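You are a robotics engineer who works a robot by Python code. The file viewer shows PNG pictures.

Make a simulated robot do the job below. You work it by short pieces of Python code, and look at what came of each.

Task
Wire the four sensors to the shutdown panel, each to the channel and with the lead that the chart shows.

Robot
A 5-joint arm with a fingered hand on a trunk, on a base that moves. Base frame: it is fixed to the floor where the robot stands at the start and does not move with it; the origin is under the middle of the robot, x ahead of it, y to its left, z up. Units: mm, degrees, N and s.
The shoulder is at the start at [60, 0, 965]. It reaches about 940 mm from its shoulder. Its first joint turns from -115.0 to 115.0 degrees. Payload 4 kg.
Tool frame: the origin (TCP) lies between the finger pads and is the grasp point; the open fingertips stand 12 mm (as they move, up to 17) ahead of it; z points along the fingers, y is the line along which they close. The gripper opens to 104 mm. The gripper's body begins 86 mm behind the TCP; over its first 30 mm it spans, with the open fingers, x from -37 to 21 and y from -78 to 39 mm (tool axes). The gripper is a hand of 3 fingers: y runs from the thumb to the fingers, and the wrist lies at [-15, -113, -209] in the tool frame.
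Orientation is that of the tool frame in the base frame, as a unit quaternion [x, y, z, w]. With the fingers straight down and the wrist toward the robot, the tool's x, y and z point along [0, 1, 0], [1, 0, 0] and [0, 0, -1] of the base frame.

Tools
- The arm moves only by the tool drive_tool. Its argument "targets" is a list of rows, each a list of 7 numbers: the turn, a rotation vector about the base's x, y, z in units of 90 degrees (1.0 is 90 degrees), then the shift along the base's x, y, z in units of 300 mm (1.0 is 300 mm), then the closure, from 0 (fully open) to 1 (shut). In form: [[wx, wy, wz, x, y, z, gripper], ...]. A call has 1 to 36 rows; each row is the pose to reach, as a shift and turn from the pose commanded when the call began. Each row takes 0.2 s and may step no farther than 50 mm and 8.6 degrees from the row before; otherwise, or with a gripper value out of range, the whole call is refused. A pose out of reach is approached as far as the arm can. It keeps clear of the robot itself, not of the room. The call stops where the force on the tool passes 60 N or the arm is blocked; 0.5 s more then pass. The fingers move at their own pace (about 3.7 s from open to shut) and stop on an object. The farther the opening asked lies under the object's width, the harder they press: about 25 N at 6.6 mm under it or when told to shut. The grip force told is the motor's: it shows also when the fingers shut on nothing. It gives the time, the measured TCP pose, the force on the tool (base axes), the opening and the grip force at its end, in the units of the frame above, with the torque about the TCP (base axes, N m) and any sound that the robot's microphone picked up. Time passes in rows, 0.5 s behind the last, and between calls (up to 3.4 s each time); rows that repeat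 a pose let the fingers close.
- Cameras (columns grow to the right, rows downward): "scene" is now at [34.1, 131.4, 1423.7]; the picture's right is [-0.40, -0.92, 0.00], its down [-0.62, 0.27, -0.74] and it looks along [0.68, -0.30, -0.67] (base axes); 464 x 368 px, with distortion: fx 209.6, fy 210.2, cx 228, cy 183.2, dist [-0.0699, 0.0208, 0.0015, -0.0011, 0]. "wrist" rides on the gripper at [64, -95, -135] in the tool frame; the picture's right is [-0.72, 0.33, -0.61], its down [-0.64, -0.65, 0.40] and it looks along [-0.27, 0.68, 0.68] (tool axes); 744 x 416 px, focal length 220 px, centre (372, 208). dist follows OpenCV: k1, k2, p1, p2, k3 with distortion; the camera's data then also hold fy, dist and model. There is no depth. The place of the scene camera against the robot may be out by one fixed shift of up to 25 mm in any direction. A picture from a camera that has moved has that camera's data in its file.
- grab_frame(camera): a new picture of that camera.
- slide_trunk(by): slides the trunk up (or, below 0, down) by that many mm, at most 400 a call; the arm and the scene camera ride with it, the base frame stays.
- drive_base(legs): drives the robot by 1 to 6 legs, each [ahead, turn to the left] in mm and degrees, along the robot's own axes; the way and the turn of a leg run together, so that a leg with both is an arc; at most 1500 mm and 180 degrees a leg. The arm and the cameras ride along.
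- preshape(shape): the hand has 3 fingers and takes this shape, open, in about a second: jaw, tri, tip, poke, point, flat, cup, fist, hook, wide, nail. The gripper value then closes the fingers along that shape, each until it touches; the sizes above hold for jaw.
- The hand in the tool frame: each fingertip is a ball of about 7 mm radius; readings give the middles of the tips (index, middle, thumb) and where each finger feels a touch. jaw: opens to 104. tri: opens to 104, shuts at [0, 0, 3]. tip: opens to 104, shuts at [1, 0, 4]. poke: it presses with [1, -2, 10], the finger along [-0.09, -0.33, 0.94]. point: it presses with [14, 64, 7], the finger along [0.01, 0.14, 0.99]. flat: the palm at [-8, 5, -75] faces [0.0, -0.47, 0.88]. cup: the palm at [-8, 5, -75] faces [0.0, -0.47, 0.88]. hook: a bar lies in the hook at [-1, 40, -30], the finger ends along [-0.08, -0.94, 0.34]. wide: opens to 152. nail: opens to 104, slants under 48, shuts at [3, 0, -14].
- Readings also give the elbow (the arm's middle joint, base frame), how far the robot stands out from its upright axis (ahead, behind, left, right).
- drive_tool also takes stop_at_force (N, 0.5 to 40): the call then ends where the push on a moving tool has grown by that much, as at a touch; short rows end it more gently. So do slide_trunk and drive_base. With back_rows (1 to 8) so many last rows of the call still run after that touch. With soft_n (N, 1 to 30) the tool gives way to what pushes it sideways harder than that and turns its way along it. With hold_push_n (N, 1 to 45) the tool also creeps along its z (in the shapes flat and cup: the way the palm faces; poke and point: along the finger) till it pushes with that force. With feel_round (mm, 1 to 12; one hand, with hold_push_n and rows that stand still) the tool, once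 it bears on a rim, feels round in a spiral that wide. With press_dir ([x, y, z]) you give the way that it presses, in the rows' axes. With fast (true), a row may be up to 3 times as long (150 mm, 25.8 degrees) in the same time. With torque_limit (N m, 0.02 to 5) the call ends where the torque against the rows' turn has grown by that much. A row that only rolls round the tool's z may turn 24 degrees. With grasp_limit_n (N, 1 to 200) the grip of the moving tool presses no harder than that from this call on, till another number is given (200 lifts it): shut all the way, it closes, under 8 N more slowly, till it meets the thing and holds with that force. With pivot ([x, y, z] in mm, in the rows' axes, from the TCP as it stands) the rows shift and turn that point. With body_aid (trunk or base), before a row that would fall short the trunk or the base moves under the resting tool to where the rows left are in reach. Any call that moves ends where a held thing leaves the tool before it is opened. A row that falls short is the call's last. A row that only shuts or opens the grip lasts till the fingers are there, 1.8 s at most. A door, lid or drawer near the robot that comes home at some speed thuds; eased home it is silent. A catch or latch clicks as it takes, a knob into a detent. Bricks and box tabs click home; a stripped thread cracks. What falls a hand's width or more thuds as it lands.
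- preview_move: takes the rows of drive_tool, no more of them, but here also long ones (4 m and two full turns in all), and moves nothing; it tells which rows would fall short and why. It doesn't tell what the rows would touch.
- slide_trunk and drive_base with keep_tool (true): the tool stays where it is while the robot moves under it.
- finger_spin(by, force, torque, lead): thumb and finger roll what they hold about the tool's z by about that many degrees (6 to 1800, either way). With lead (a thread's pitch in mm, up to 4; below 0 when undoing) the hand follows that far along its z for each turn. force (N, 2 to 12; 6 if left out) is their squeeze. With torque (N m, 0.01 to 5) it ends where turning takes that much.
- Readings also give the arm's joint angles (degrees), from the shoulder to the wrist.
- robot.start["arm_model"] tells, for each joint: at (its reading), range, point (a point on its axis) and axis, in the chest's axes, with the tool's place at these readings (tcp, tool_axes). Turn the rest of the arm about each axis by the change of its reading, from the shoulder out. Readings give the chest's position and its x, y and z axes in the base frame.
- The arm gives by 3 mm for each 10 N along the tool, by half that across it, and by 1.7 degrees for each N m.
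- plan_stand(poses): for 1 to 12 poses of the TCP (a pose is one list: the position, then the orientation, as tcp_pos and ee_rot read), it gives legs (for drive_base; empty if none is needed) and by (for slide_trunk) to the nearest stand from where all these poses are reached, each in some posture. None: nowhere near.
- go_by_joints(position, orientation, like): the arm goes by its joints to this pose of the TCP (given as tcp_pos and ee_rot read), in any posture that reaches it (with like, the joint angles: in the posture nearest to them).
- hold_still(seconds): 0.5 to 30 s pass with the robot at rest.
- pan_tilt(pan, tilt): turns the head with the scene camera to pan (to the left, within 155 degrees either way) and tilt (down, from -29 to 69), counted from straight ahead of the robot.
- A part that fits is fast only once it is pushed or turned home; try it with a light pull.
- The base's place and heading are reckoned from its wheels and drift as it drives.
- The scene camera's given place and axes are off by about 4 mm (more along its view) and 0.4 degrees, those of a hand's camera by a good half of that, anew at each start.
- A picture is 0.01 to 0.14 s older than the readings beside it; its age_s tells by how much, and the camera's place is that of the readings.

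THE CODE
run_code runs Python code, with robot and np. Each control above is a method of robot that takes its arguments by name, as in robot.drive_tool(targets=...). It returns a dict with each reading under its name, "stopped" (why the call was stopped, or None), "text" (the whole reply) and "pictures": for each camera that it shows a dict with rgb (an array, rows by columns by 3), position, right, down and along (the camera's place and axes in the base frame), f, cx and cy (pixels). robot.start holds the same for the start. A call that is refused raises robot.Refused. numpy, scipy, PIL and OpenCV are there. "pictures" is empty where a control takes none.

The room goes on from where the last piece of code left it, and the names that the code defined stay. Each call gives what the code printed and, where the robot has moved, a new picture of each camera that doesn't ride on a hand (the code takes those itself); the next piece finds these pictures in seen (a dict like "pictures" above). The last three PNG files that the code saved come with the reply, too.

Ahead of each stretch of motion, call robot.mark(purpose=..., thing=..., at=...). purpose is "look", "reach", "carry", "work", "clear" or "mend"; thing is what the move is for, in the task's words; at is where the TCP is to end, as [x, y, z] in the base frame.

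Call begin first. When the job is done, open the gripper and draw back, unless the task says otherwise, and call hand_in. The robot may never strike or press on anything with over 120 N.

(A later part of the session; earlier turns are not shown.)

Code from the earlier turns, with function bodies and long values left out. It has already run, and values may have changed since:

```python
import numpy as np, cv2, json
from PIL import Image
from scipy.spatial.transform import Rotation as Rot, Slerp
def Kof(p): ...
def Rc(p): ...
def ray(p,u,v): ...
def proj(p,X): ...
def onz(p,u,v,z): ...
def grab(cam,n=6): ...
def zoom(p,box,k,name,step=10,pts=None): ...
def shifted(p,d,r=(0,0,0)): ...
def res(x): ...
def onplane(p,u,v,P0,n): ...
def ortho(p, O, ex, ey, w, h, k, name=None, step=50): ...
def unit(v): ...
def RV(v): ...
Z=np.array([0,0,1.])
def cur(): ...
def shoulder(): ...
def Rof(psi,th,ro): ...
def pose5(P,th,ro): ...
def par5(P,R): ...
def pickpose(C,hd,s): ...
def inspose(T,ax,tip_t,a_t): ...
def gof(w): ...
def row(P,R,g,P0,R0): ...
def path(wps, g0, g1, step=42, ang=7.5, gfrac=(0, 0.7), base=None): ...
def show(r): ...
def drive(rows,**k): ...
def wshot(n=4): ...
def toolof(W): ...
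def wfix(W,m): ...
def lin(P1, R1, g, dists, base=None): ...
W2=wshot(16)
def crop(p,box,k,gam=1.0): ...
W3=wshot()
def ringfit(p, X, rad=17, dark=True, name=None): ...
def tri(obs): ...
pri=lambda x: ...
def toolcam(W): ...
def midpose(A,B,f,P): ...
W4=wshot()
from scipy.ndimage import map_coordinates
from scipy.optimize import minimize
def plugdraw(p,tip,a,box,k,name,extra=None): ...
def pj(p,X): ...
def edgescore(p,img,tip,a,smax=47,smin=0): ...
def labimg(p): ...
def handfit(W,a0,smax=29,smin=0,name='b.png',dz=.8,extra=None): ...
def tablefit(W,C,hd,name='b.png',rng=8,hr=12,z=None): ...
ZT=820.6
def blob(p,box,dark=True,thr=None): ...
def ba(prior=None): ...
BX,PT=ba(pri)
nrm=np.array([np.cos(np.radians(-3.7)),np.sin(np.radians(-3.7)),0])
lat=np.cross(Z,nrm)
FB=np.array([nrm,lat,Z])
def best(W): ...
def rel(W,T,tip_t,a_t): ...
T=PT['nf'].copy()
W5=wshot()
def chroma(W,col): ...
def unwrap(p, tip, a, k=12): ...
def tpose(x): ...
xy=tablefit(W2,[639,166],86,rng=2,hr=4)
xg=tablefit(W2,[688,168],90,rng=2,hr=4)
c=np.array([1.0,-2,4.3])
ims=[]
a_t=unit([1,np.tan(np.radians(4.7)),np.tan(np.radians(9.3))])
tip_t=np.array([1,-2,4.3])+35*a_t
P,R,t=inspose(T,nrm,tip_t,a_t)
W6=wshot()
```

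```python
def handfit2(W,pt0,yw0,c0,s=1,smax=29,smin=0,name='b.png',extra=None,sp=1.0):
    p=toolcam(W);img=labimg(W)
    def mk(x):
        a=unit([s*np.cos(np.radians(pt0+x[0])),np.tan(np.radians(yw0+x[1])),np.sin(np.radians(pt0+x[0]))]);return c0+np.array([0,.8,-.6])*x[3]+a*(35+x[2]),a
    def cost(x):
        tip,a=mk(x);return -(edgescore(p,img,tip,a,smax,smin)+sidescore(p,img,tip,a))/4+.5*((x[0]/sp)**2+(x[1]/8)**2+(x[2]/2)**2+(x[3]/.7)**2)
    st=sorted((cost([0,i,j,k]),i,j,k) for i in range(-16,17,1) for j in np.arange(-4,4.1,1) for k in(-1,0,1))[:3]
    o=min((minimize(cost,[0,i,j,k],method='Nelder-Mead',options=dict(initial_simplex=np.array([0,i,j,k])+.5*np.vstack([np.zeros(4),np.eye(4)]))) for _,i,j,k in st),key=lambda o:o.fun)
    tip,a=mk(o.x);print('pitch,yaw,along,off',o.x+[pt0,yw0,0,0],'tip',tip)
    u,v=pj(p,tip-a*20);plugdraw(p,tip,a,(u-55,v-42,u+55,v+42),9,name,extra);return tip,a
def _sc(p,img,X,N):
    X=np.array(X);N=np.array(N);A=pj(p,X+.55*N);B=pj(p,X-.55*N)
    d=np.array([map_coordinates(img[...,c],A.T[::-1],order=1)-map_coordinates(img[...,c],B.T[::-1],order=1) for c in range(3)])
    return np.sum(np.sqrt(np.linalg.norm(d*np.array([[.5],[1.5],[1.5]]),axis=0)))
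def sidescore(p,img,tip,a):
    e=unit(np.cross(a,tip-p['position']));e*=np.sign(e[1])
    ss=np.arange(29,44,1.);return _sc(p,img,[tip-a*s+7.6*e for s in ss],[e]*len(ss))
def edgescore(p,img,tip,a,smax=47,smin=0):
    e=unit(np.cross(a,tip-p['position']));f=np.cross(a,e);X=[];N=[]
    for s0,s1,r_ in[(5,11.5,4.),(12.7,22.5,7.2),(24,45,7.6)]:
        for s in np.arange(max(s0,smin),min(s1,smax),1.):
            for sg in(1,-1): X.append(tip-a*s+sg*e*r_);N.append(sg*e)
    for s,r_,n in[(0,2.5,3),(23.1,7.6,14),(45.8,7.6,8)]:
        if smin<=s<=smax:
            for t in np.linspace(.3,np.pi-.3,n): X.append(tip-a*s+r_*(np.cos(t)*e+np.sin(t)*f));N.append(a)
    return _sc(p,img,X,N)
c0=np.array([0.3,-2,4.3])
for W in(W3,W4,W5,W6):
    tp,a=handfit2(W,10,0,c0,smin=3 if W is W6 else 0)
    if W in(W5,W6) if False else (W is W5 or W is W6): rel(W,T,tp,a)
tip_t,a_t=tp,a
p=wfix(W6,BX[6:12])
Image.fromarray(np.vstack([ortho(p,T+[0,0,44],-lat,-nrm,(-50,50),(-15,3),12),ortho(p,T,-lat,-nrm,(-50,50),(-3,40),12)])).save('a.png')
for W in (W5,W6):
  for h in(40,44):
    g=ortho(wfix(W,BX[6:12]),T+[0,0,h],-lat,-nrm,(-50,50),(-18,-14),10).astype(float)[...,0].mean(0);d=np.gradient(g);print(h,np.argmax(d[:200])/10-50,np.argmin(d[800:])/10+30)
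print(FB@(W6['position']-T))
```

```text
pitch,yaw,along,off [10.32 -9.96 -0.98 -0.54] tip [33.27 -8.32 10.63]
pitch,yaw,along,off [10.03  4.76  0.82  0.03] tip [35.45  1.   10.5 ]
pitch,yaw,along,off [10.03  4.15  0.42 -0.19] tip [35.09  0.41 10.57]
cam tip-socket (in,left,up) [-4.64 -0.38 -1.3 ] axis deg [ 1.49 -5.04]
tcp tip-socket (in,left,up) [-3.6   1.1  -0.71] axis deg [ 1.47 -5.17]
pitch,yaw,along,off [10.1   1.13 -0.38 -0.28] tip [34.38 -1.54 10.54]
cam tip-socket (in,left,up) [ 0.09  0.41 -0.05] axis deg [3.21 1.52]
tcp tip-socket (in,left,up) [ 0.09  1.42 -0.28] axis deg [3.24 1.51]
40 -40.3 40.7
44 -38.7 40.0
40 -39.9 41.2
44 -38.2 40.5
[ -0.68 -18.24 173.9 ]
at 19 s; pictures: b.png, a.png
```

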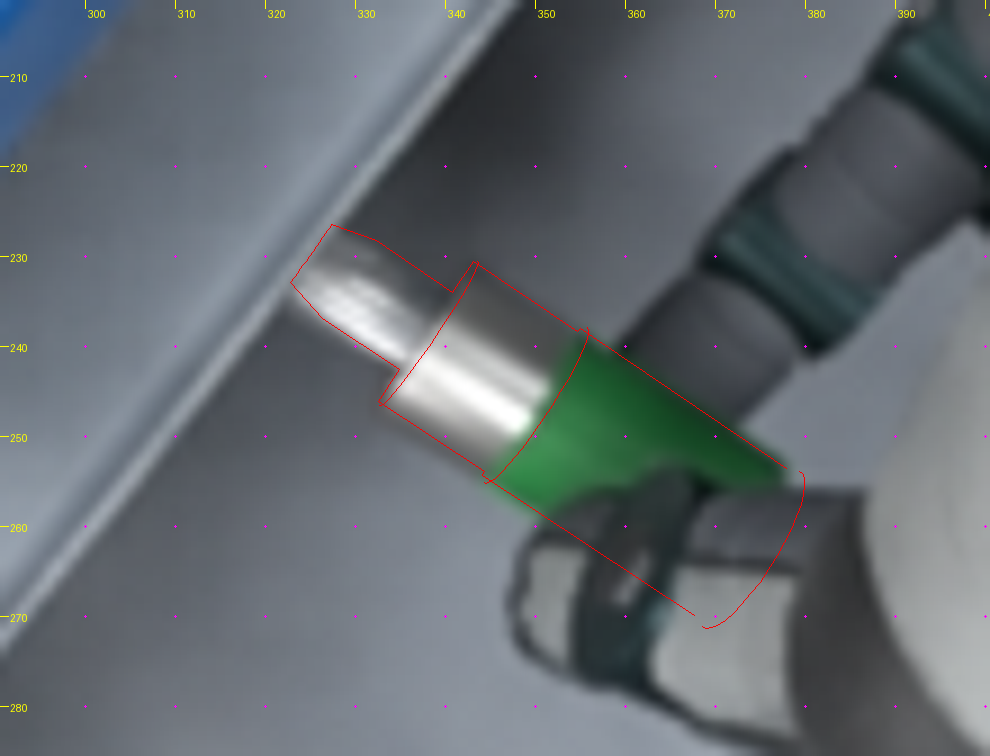

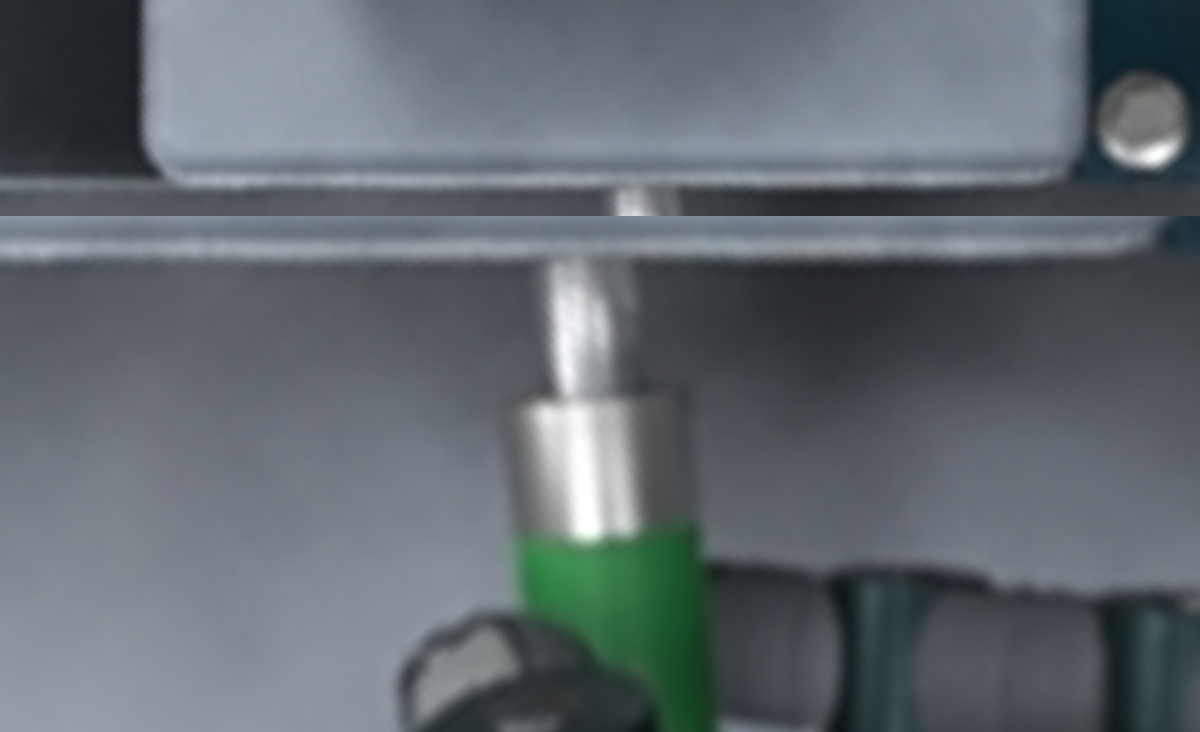

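```python
r=drive([[0,0,0,0,0,0,1.0]]*10,hold_push_n=15,feel_round=4,press_dir=nrm.tolist())
W7=wshot()
tp,a=handfit2(W7,10,0,c0,smin=12);rel(W7,T,tp,a)
p=wfix(W7,BX[6:12])
Image.fromarray(np.vstack([ortho(p,T+[0,0,44],-lat,-nrm,(-50,50),(-15,3),12),ortho(p,T,-lat,-nrm,(-50,50),(-3,40),12)])).save('a.png')
```

```text
{'stopped': 'stopped in row 10: it sank and bears again, or is held from two sides; the commanded pose is now the measured one', 'time': 30.7, 'tcp_pos': [767.1, 93.2, 884.4], 'ee_rot': [0.941, -0.015, 0.087, -0.326], 'ft_force': [-3.6, 0.8, -0.6], 'wrist_torque': [-0.03, -0.03, 0.04], 'grip_width': 5.5, 'grip_force': 24.6, 'fingertips': [[1.4, 9.6, 4.7], [-8.8, -2.4, -58.4], [1.4, -13.7, 2.6]]}
mean force: [-6.36, -0.42, 0.21] | touch: [[1.5, 5.1, 3.6], -, [0.7, -9.0, 3.2]] | joint angles: [-4.8, 55.2, 0.0, 43.3, 0.0, 72.6, 99.6] | joints allow a turn about the tool's z of: [0.0, -20.0] | the tool went since the first touch: [7.2, -2.9, 1.2] | stopped in row 10: it sank and bears again, or is held from two sides; the commanded pose is now the measured one
pitch,yaw,along,off [10.14  4.51 -0.46 -0.5 ] tip [34.2   0.32 10.66]
cam tip-socket (in,left,up) [ 7.88 -1.86 -1.68] axis deg [ 1.48 -1.9 ]
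tcp tip-socket (in,left,up) [ 6.85  0.44 -1.06] axis deg [ 1.51 -1.88]
at 31 s; pictures: scene, b.png, a.png
```

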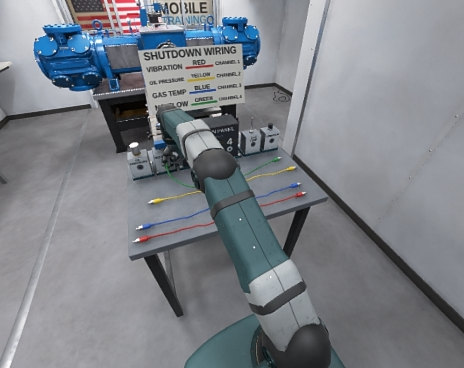

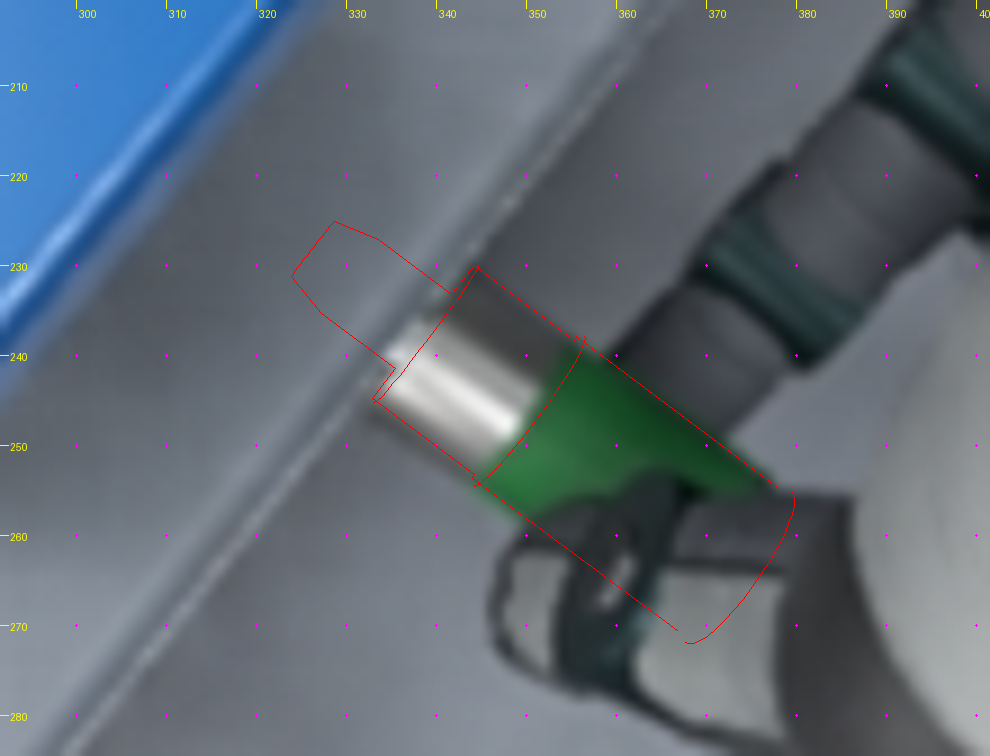

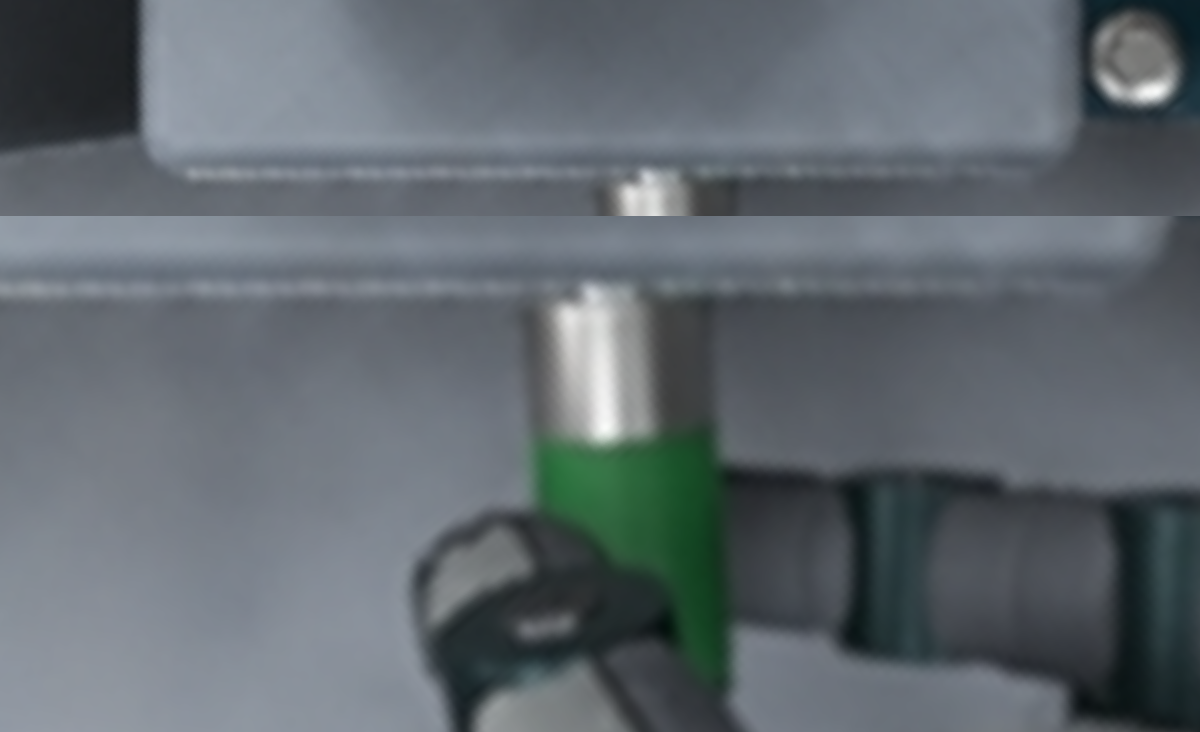

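```python
r=drive([[0,0,0,0,0,0,1.0]]*8,hold_push_n=25,press_dir=nrm.tolist())
W8=wshot()
tp,a=handfit2(W8,10,0,c0,smin=12);rel(W8,T,tp,a)
p=wfix(W8,BX[6:12])
Image.fromarray(np.vstack([ortho(p,T+[0,0,44],-lat,-nrm,(-50,50),(-15,3),12),ortho(p,T,-lat,-nrm,(-50,50),(-3,40),12)])).save('a.png')
```

```text
{'stopped': None, 'time': 32.5, 'tcp_pos': [773.9, 90.6, 884.4], 'ee_rot': [0.942, -0.016, 0.083, -0.324], 'ft_force': [-17.9, 1.5, 1.3], 'wrist_torque': [0.05, 0.11, -0.06], 'grip_width': 5.4, 'grip_force': 24.6, 'fingertips': [[1.4, 9.6, 4.7], [-8.8, -2.4, -58.4], [-4.4, -14.1, 1.2]]}
mean force: [-15.77, 0.63, 1.51] | touch: [[1.7, 4.6, 3.9], -, [-4.0, -8.7, 2.1]] | joint angles: [-4.7, 58.5, 0.0, 37.2, 0.0, 75.9, 99.5] | joints allow a turn about the tool's z of: [0.0, -20.0]
pitch,yaw,along,off [10.08  1.19 -4.79 -0.51] tip [30.03 -1.78  9.89]
cam tip-socket (in,left,up) [ 8.45 -0.46 -1.31] axis deg [ 4.11 -0.35]
tcp tip-socket (in,left,up) [ 9.41 -0.46 -0.09] axis deg [ 4.12 -0.27]
at 33 s; pictures: scene, b.png, a.png
```

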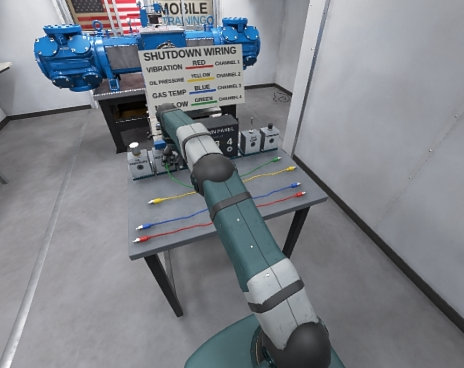

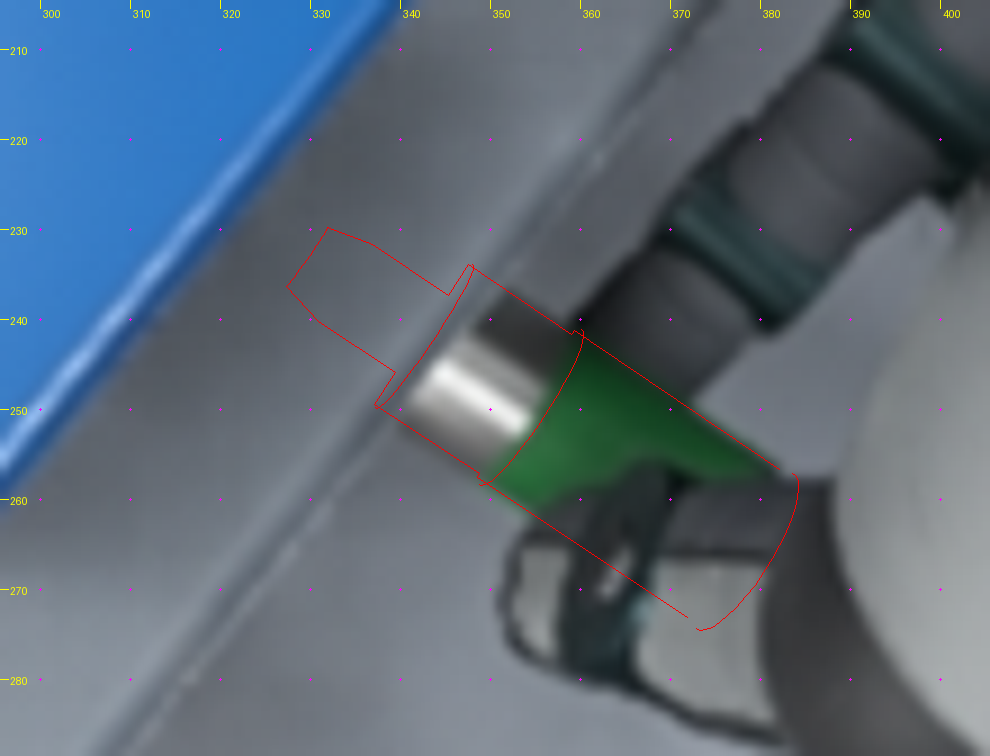

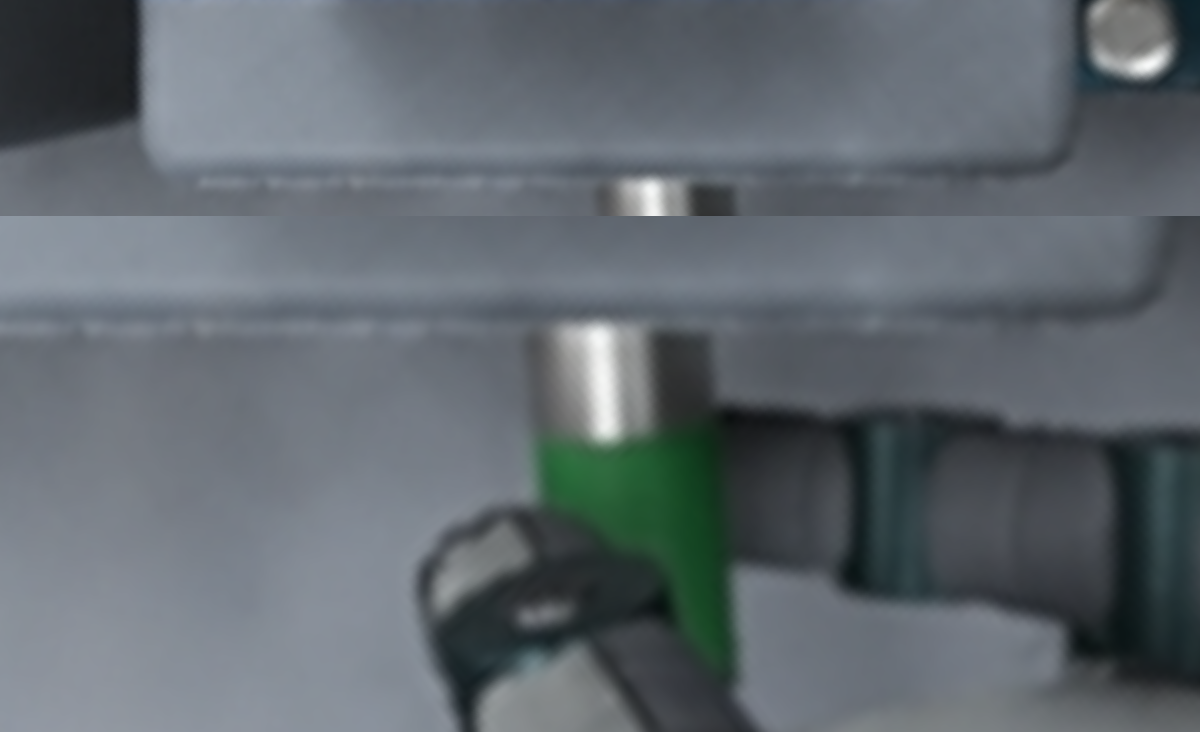

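```python
def sh(i,l,u,g=1.0): return [0,0,0,*((nrm*i+lat*l+Z*u)/300),g]
def topview(W,T,name='a.png',h=42):
    p=wfix(W,BX[6:12])
    Image.fromarray(np.vstack([ortho(p,T+[0,0,h],-lat,-nrm,(-50,50),(-15,3),12),ortho(p,T+[0,0,7.4],-lat,-nrm,(-50,50),(-3,40),12)])).save(name)
r=drive([sh(.2,1,.3),sh(.5,2,.8),sh(.8,3,1.2),sh(1.1,3.2,0),sh(1.4,2.4,-1),sh(1.7,2,0),sh(2,2,.3),sh(2,2,.3)])
W9=wshot()
tp,a=handfit2(W9,10,0,c0+[-4,0,-.7],smin=14);rel(W9,T,tp,a);topview(W9,T)
```

```text
{'stopped': None, 'time': 34.2, 'tcp_pos': [775.7, 92.5, 883.4], 'ee_rot': [0.942, -0.017, 0.082, -0.324], 'ft_force': [-20.6, -1.5, 2.5], 'wrist_torque': [0.01, 0.14, -0.07], 'grip_width': 5.3, 'grip_force': 25.0, 'fingertips': [[1.2, 8.7, 4.6], [-8.8, -2.4, -58.4], [-4.9, -11.8, 2.1]]}
touch: [[0.8, 6.2, 3.8], -, [-4.9, -9.0, 2.3]] | joint angles: [-4.8, 59.5, 0.0, 35.4, 0.0, 76.8, 99.7] | joints allow a turn about the tool's z of: [0.0, -20.0]
pitch,yaw,along,off [ 9.99  2.61 -2.4  -0.16] tip [28.37 -0.65  9.35]
cam tip-socket (in,left,up) [ 8.68 -1.77 -1.63] axis deg [ 2.74 -1.09]
tcp tip-socket (in,left,up) [ 9.46  0.33 -1.68] axis deg [ 2.87 -1.22]
at 34 s; pictures: scene, b.png, a.png
```

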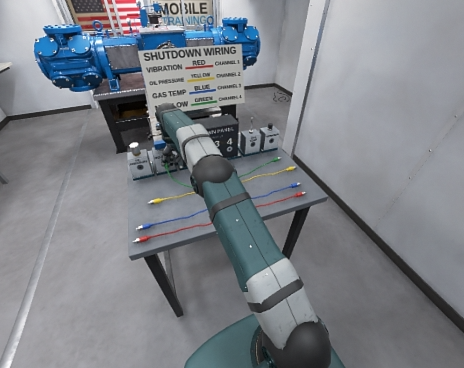

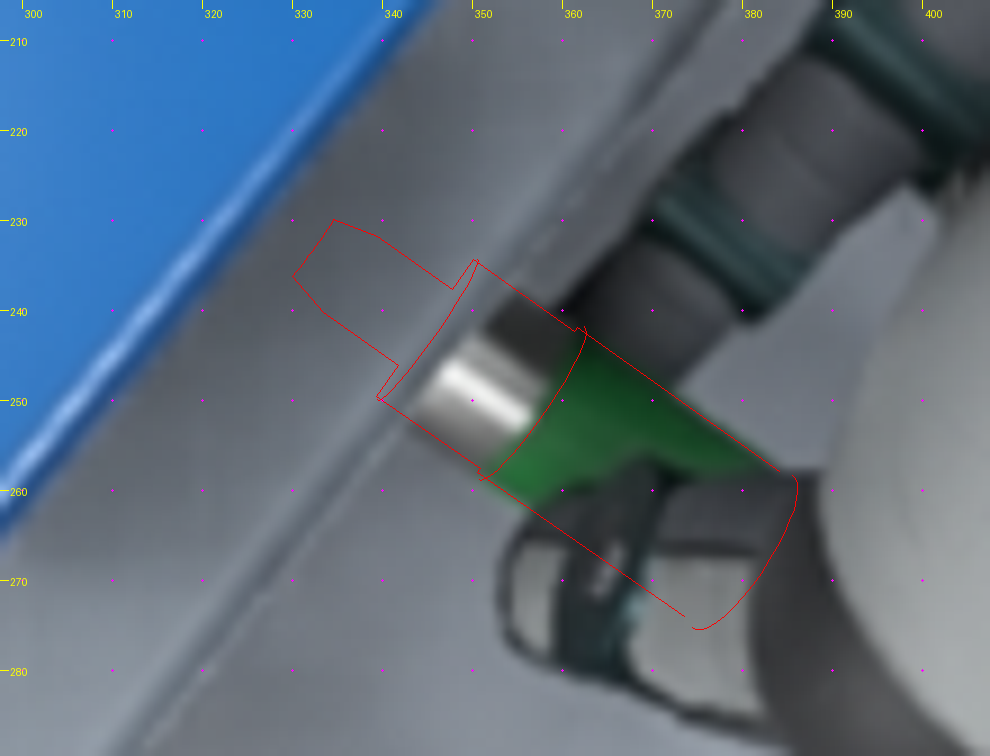

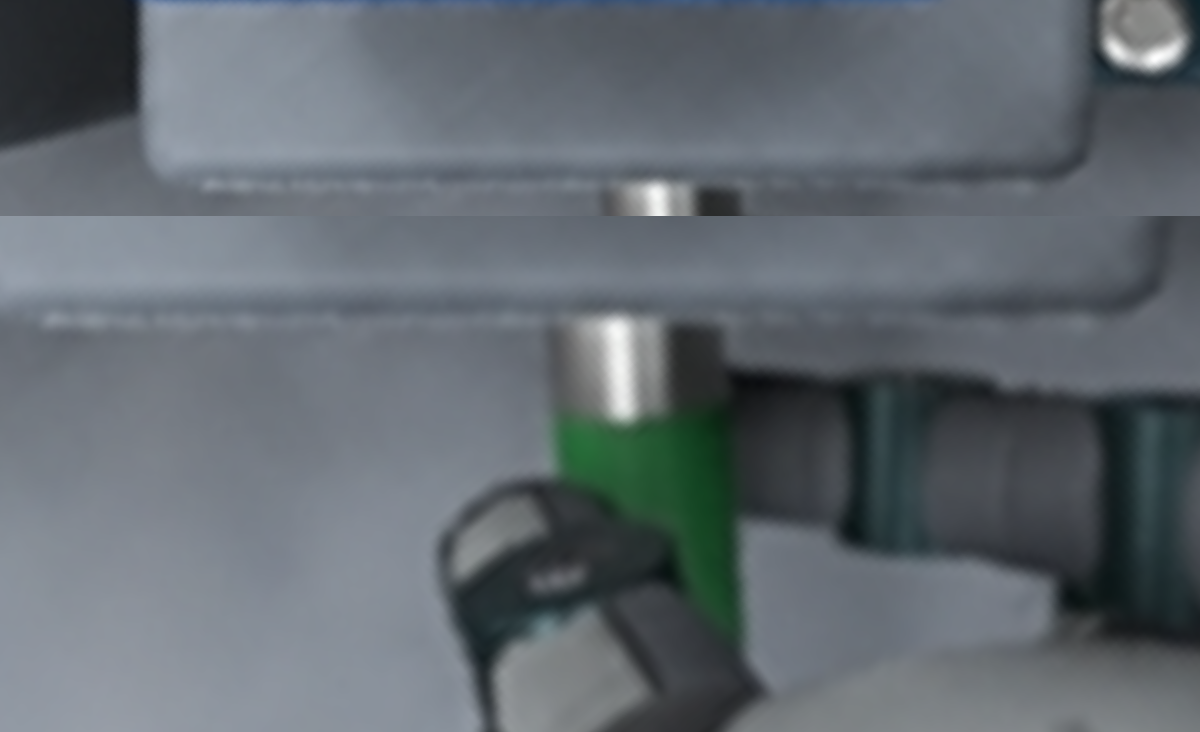

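```python
r=drive([sh(-2,0,0),sh(-4,0,0.3),sh(-6,0,.3),sh(-7.5,0,.3),sh(-8.5,0,.3)])
W10=wshot()
tp,a=handfit2(W10,10,0,c0+[-4,0,-.7],smin=14);rel(W10,T,tp,a);topview(W10,T)
```

```text
{'stopped': None, 'time': 35.5, 'tcp_pos': [772.9, 92.3, 883.1], 'ee_rot': [0.941, -0.017, 0.088, -0.325], 'ft_force': [-0.6, -1.9, 0.1], 'wrist_torque': [-0.01, 0.05, -0.07], 'grip_width': 5.3, 'grip_force': 25.0, 'fingertips': [[1.2, 8.7, 4.6], [-8.8, -2.4, -58.4], [-2.6, -14.7, 1.7]]}
touch: [[0.7, 6.6, 3.8], -, [-3.2, -9.6, 3.0]] | joint angles: [-4.8, 56.7, 0.0, 40.4, 0.0, 73.9, 99.8] | joints allow a turn about the tool's z of: [0.0, -20.0]
pitch,yaw,along,off [10.07  4.53 -0.07 -0.36] tip [30.58  0.47  9.91]
cam tip-socket (in,left,up) [ 9.39 -2.47 -0.97] axis deg [ 1.26 -1.86]
tcp tip-socket (in,left,up) [ 9.07 -0.74 -2.41] axis deg [ 1.19 -1.81]
at 35 s; pictures: scene, b.png, a.png
```

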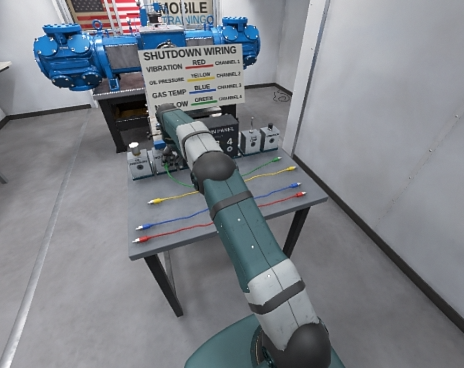

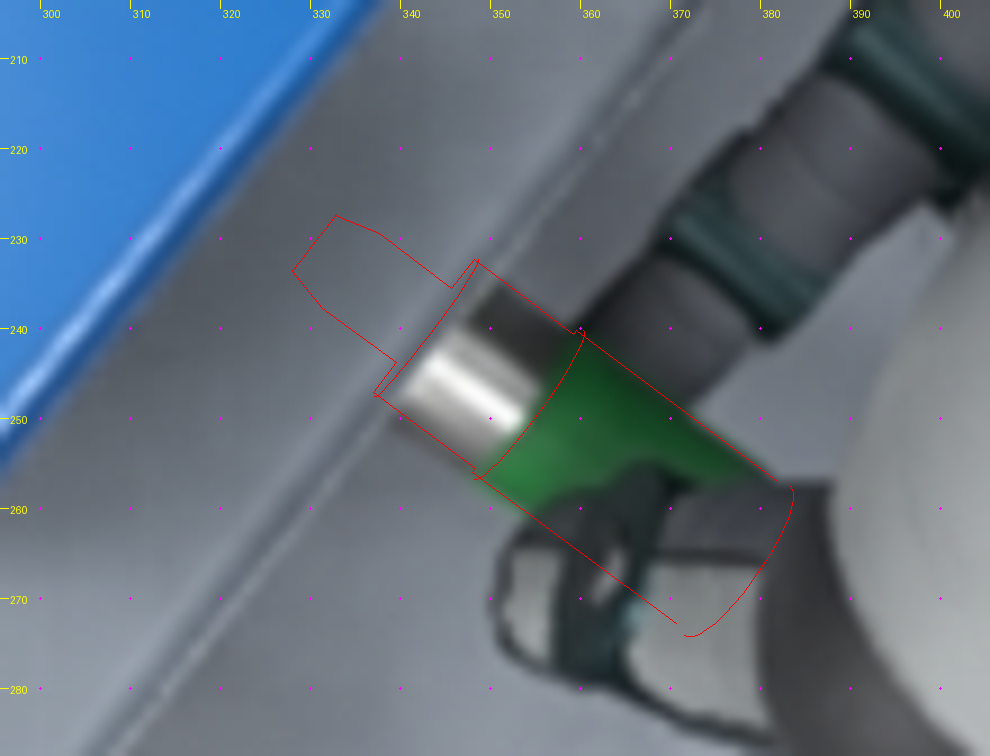

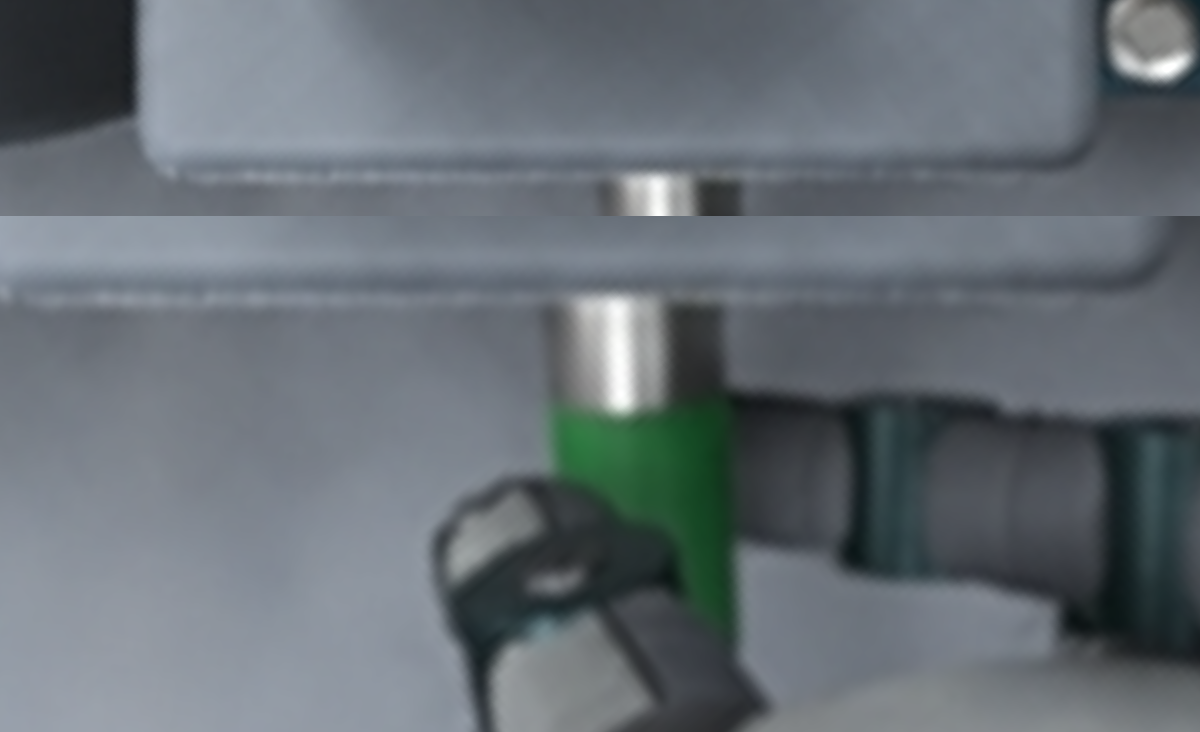

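```python
r=drive([sh(-1.2,-.3,0),sh(-2.5,-.5,0),sh(-2.5,-.5,0)])
W11=wshot()
tp,a=handfit2(W11,10,0,c0+[-4,0,-.7],smin=14);rel(W11,T,tp,a);topview(W11,T)
```

```text
{'stopped': None, 'time': 36.1, 'tcp_pos': [771.9, 93.2, 882.7], 'ee_rot': [0.941, -0.016, 0.088, -0.325], 'ft_force': [4.8, -1.9, -1.3], 'wrist_torque': [-0.01, 0.02, -0.06], 'grip_width': 5.3, 'grip_force': 25.3, 'fingertips': [[1.2, 8.7, 4.6], [-8.8, -2.4, -58.4], [-2.2, -14.2, 2.0]]}
touch: [[1.1, 5.2, 4.8], -, [-1.0, -8.4, 2.7]] | joint angles: [-4.9, 56.2, 0.0, 41.4, 0.0, 73.3, 99.8] | joints allow a turn about the tool's z of: [0.0, -20.0]
pitch,yaw,along,off [10.05  4.9   0.52 -0.51] tip [31.14  0.62 10.08]
cam tip-socket (in,left,up) [ 8.33 -1.37 -2.42] axis deg [ 0.98 -1.96]
tcp tip-socket (in,left,up) [ 8.59  0.13 -2.93] axis deg [ 1.   -1.98]
at 36 s; pictures: scene, b.png, a.png
```

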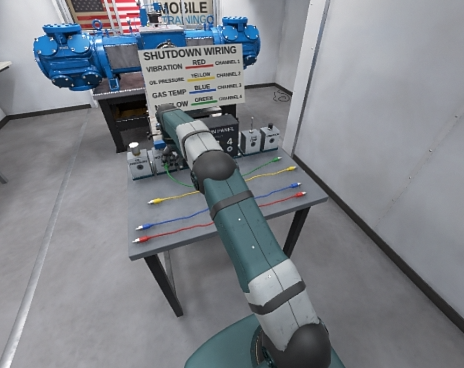

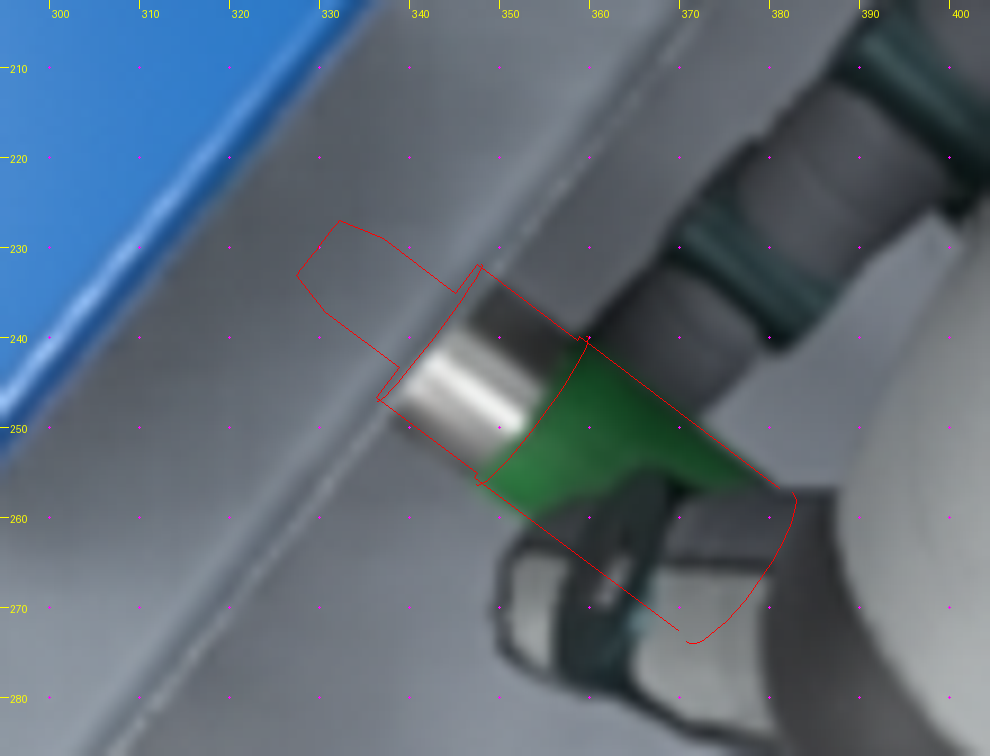

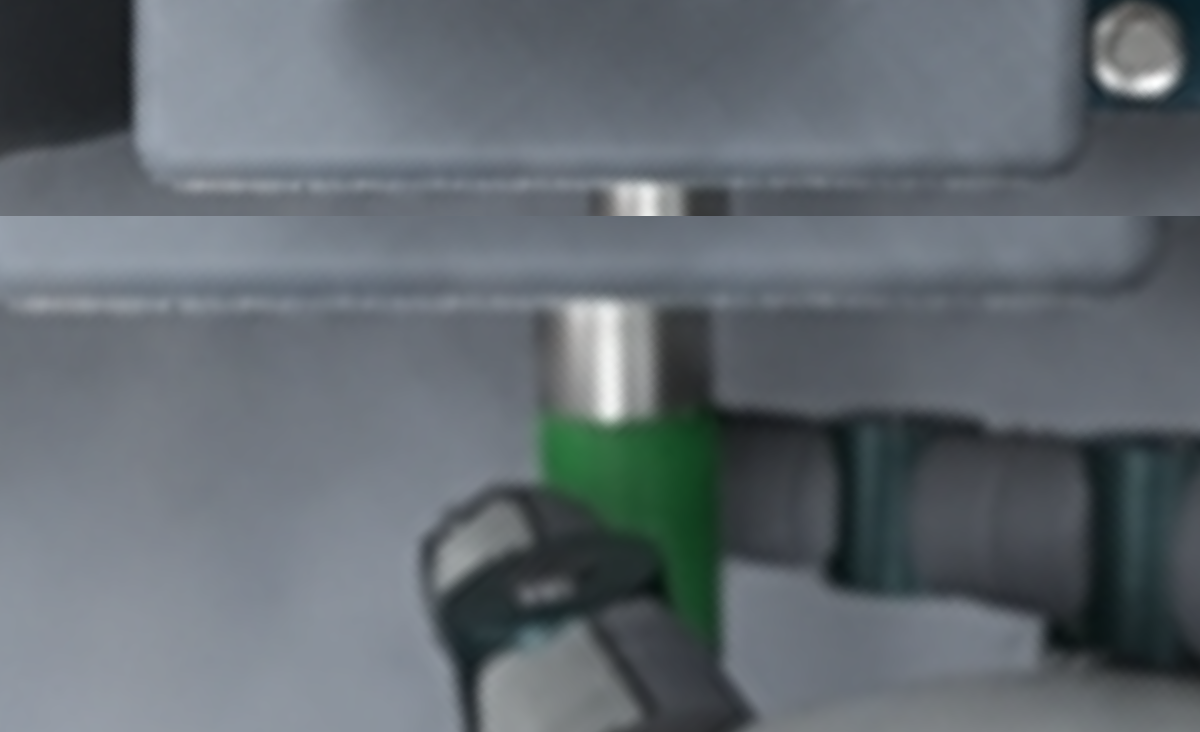

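```python
def wrench(r,tip_t,a_t):
    P,R=cur();F=np.array(r.get('mean force') or r['ft_force'])+[0,0,.5];M=np.array(r['wrist_torque'])-np.cross(R@(tip_t-6*a_t)/1000,F)
    print('F(in,left,up)',FB@F,'M at pin',(FB@M).round(3))
r=drive([sh(3,.2,.5),sh(6,.4,1.1),sh(8.5,.6,1.6),sh(10.5,.7,2),sh(12,.7,2.2),sh(12,.7,2.2),sh(12,.7,2.2)])
W12=wshot()
tp,a=handfit2(W12,10,0,c0+[-4,0,-.7],smin=15);rel(W12,T,tp,a);topview(W12,T);wrench(r,tp,a)
```

```text
{'stopped': None, 'time': 37.6, 'tcp_pos': [776.3, 92.4, 885.2], 'ee_rot': [0.942, -0.017, 0.082, -0.325], 'ft_force': [-19.1, -3.2, -2.8], 'wrist_torque': [0.01, 0.15, -0.1], 'grip_width': 4.8, 'grip_force': 25.2, 'fingertips': [[1.3, 9.9, 5.3], [-8.8, -2.4, -58.4], [-4.9, -12.6, 1.7]]}
mean force: [-18.59, -3.03, -2.69] | touch: [[0.7, 6.3, 5.6], -, [-4.9, -8.4, 2.2]] | joint angles: [-4.7, 60.0, 0.0, 34.1, 0.0, 77.7, 99.7] | joints allow a turn about the tool's z of: [0.0, -20.0]
pitch,yaw,along,off [ 9.92  2.28 -2.56  0.02] tip [28.23 -0.7   9.17]
cam tip-socket (in,left,up) [ 9.69 -1.55 -0.03] axis deg [ 3.   -1.06]
tcp tip-socket (in,left,up) [9.89 0.21 0.27] axis deg [ 3.1  -0.96]
F(in,left,up) [-18.36  -4.22  -2.19] M at pin [ 0.02  0.05 -0.1 ]
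at 38 s; pictures: scene, b.png, a.png
```

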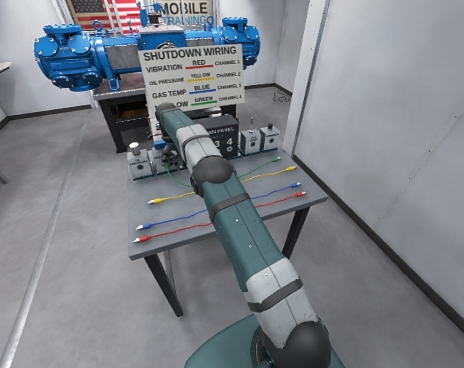

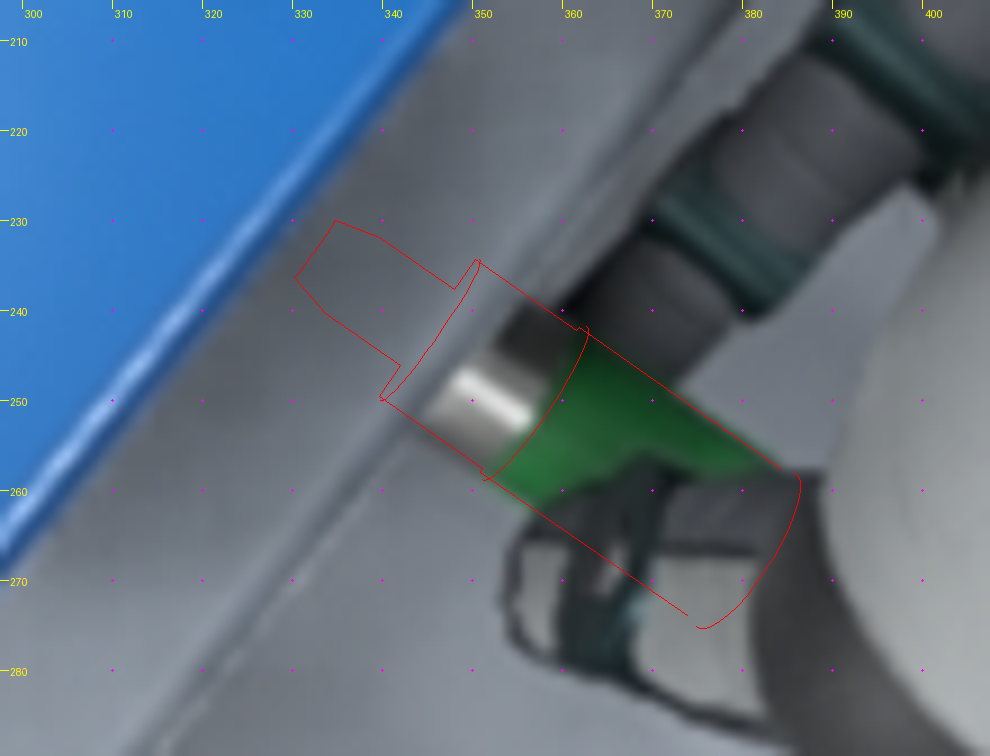

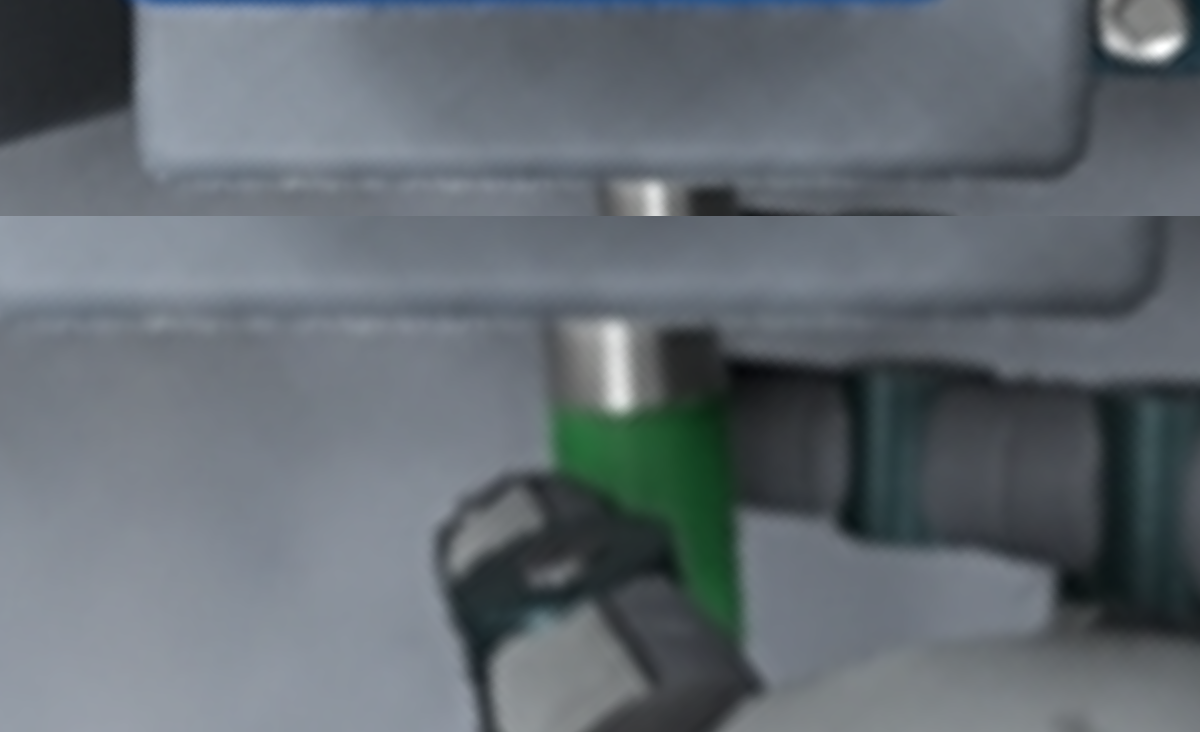

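```python
r=drive([sh(.5,1,0),sh(1.2,2,0),sh(2,2.3,0),sh(3,2.3,0),sh(3,2.3,0),sh(3,2.3,0)])
W13=wshot()
tp,a=handfit2(W13,10,0,c0+[-6,0,-1],smin=15);rel(W13,T,tp,a);topview(W13,T);wrench(r,tp,a)
```

```text
{'stopped': None, 'time': 38.9, 'tcp_pos': [779.0, 93.3, 884.7], 'ee_rot': [0.942, -0.019, 0.08, -0.326], 'ft_force': [-22.8, -5.1, -4.2], 'wrist_torque': [-0.07, 0.15, -0.13], 'grip_width': 4.8, 'grip_force': 24.9, 'fingertips': [[1.3, 9.9, 5.3], [-8.8, -2.4, -58.4], [-6.5, -12.6, 1.3]]}
mean force: [-22.17, -4.31, -4.06] | touch: [[1.0, 6.9, 5.3], -, [-6.1, -8.2, 2.1]] | joint angles: [-4.8, 61.6, 0.0, 31.0, 0.0, 79.3, 99.8] | joints allow a turn about the tool's z of: [0.0, -20.0] | heard: snap
pitch,yaw,along,off [ 9.99  2.1  -1.49  0.06] tip [27.28 -0.72  9.07]
cam tip-socket (in,left,up) [11.39 -1.29  0.52] axis deg [ 3.18 -1.08]
tcp tip-socket (in,left,up) [11.57  1.2  -0.41] axis deg [ 3.15 -1.19]
F(in,left,up) [-21.85  -5.73  -3.56] M at pin [-0.05  0.01 -0.12]
at 39 s; pictures: scene, b.png, a.png
```

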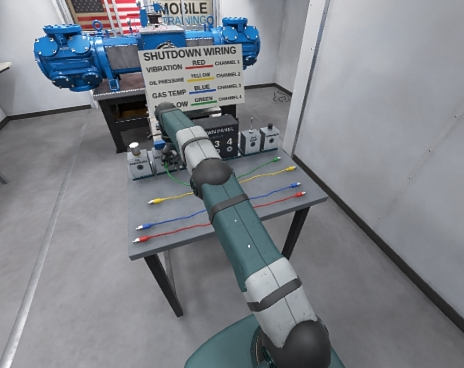

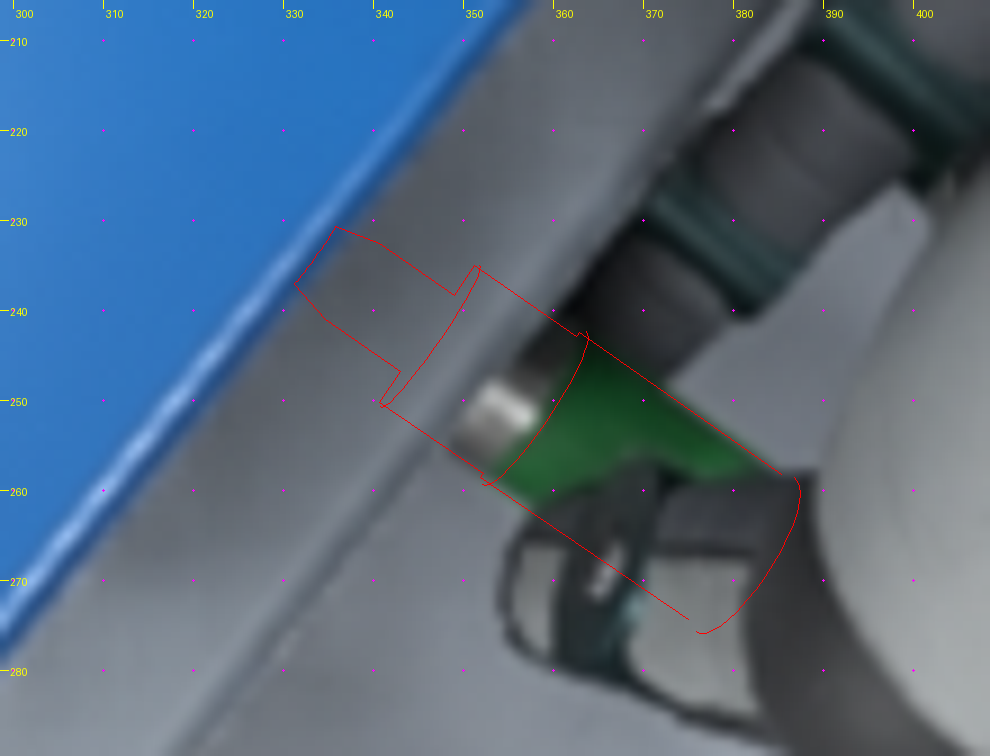

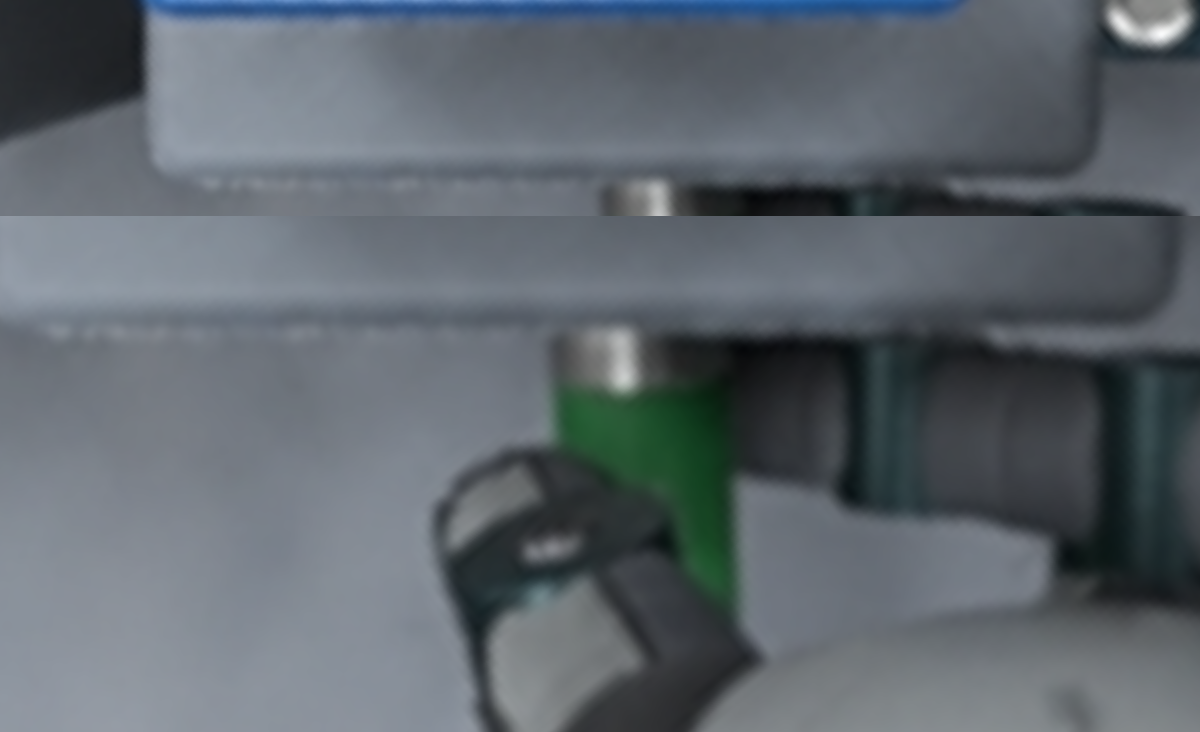

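```python
r=drive([sh(-3.5,-1,-.6),sh(-7,-2,-1.2),sh(-10,-3,-1.8),sh(-12.5,-3,-2),sh(-12.5,-3,-2)])
W14=wshot()
tp,a=handfit2(W14,10,0,c0+[-4,0,-.7],smin=15);rel(W14,T,tp,a);topview(W14,T);wrench(r,tp,a)
ortho(wfix(W14,BX[6:12]),[0,0,825],[0,-1,0],[-1,0,0],(-320,500),(-860,-380),1.7,'c.png')
xy=tablefit(W14,[639,166],88,name='b.png',rng=4,hr=8)
```

```text
{'stopped': None, 'time': 40.2, 'tcp_pos': [776.9, 92.1, 883.7], 'ee_rot': [0.941, -0.015, 0.089, -0.325], 'ft_force': [7.1, -0.2, -0.2], 'wrist_torque': [0.0, 0.0, -0.07], 'grip_width': 4.6, 'grip_force': 25.0, 'fingertips': [[0.7, 9.3, 4.9], [-8.8, -2.4, -58.4], [-2.9, -13.5, 2.0]]}
touch: [[1.5, 5.9, 4.4], -, [-3.3, -9.4, 3.0]] | joint angles: [-4.8, 57.0, 0.0, 39.8, 0.0, 74.0, 99.8] | joints allow a turn about the tool's z of: [0.0, -20.0]
pitch,yaw,along,off [10.07  4.97 -0.26 -0.45] tip [30.38  0.65  9.92]
cam tip-socket (in,left,up) [11.69 -2.04 -1.66] axis deg [ 0.92 -1.82]
tcp tip-socket (in,left,up) [12.88 -0.71 -1.87] axis deg [ 1.02 -1.89]
F(in,left,up) [7.1  0.26 0.3 ] M at pin [-0.    0.03 -0.04]
tablefit [639.79 163.55  82.92] -436.5370539767993
at 40 s; pictures: scene, a.png, c.png, b.png
```

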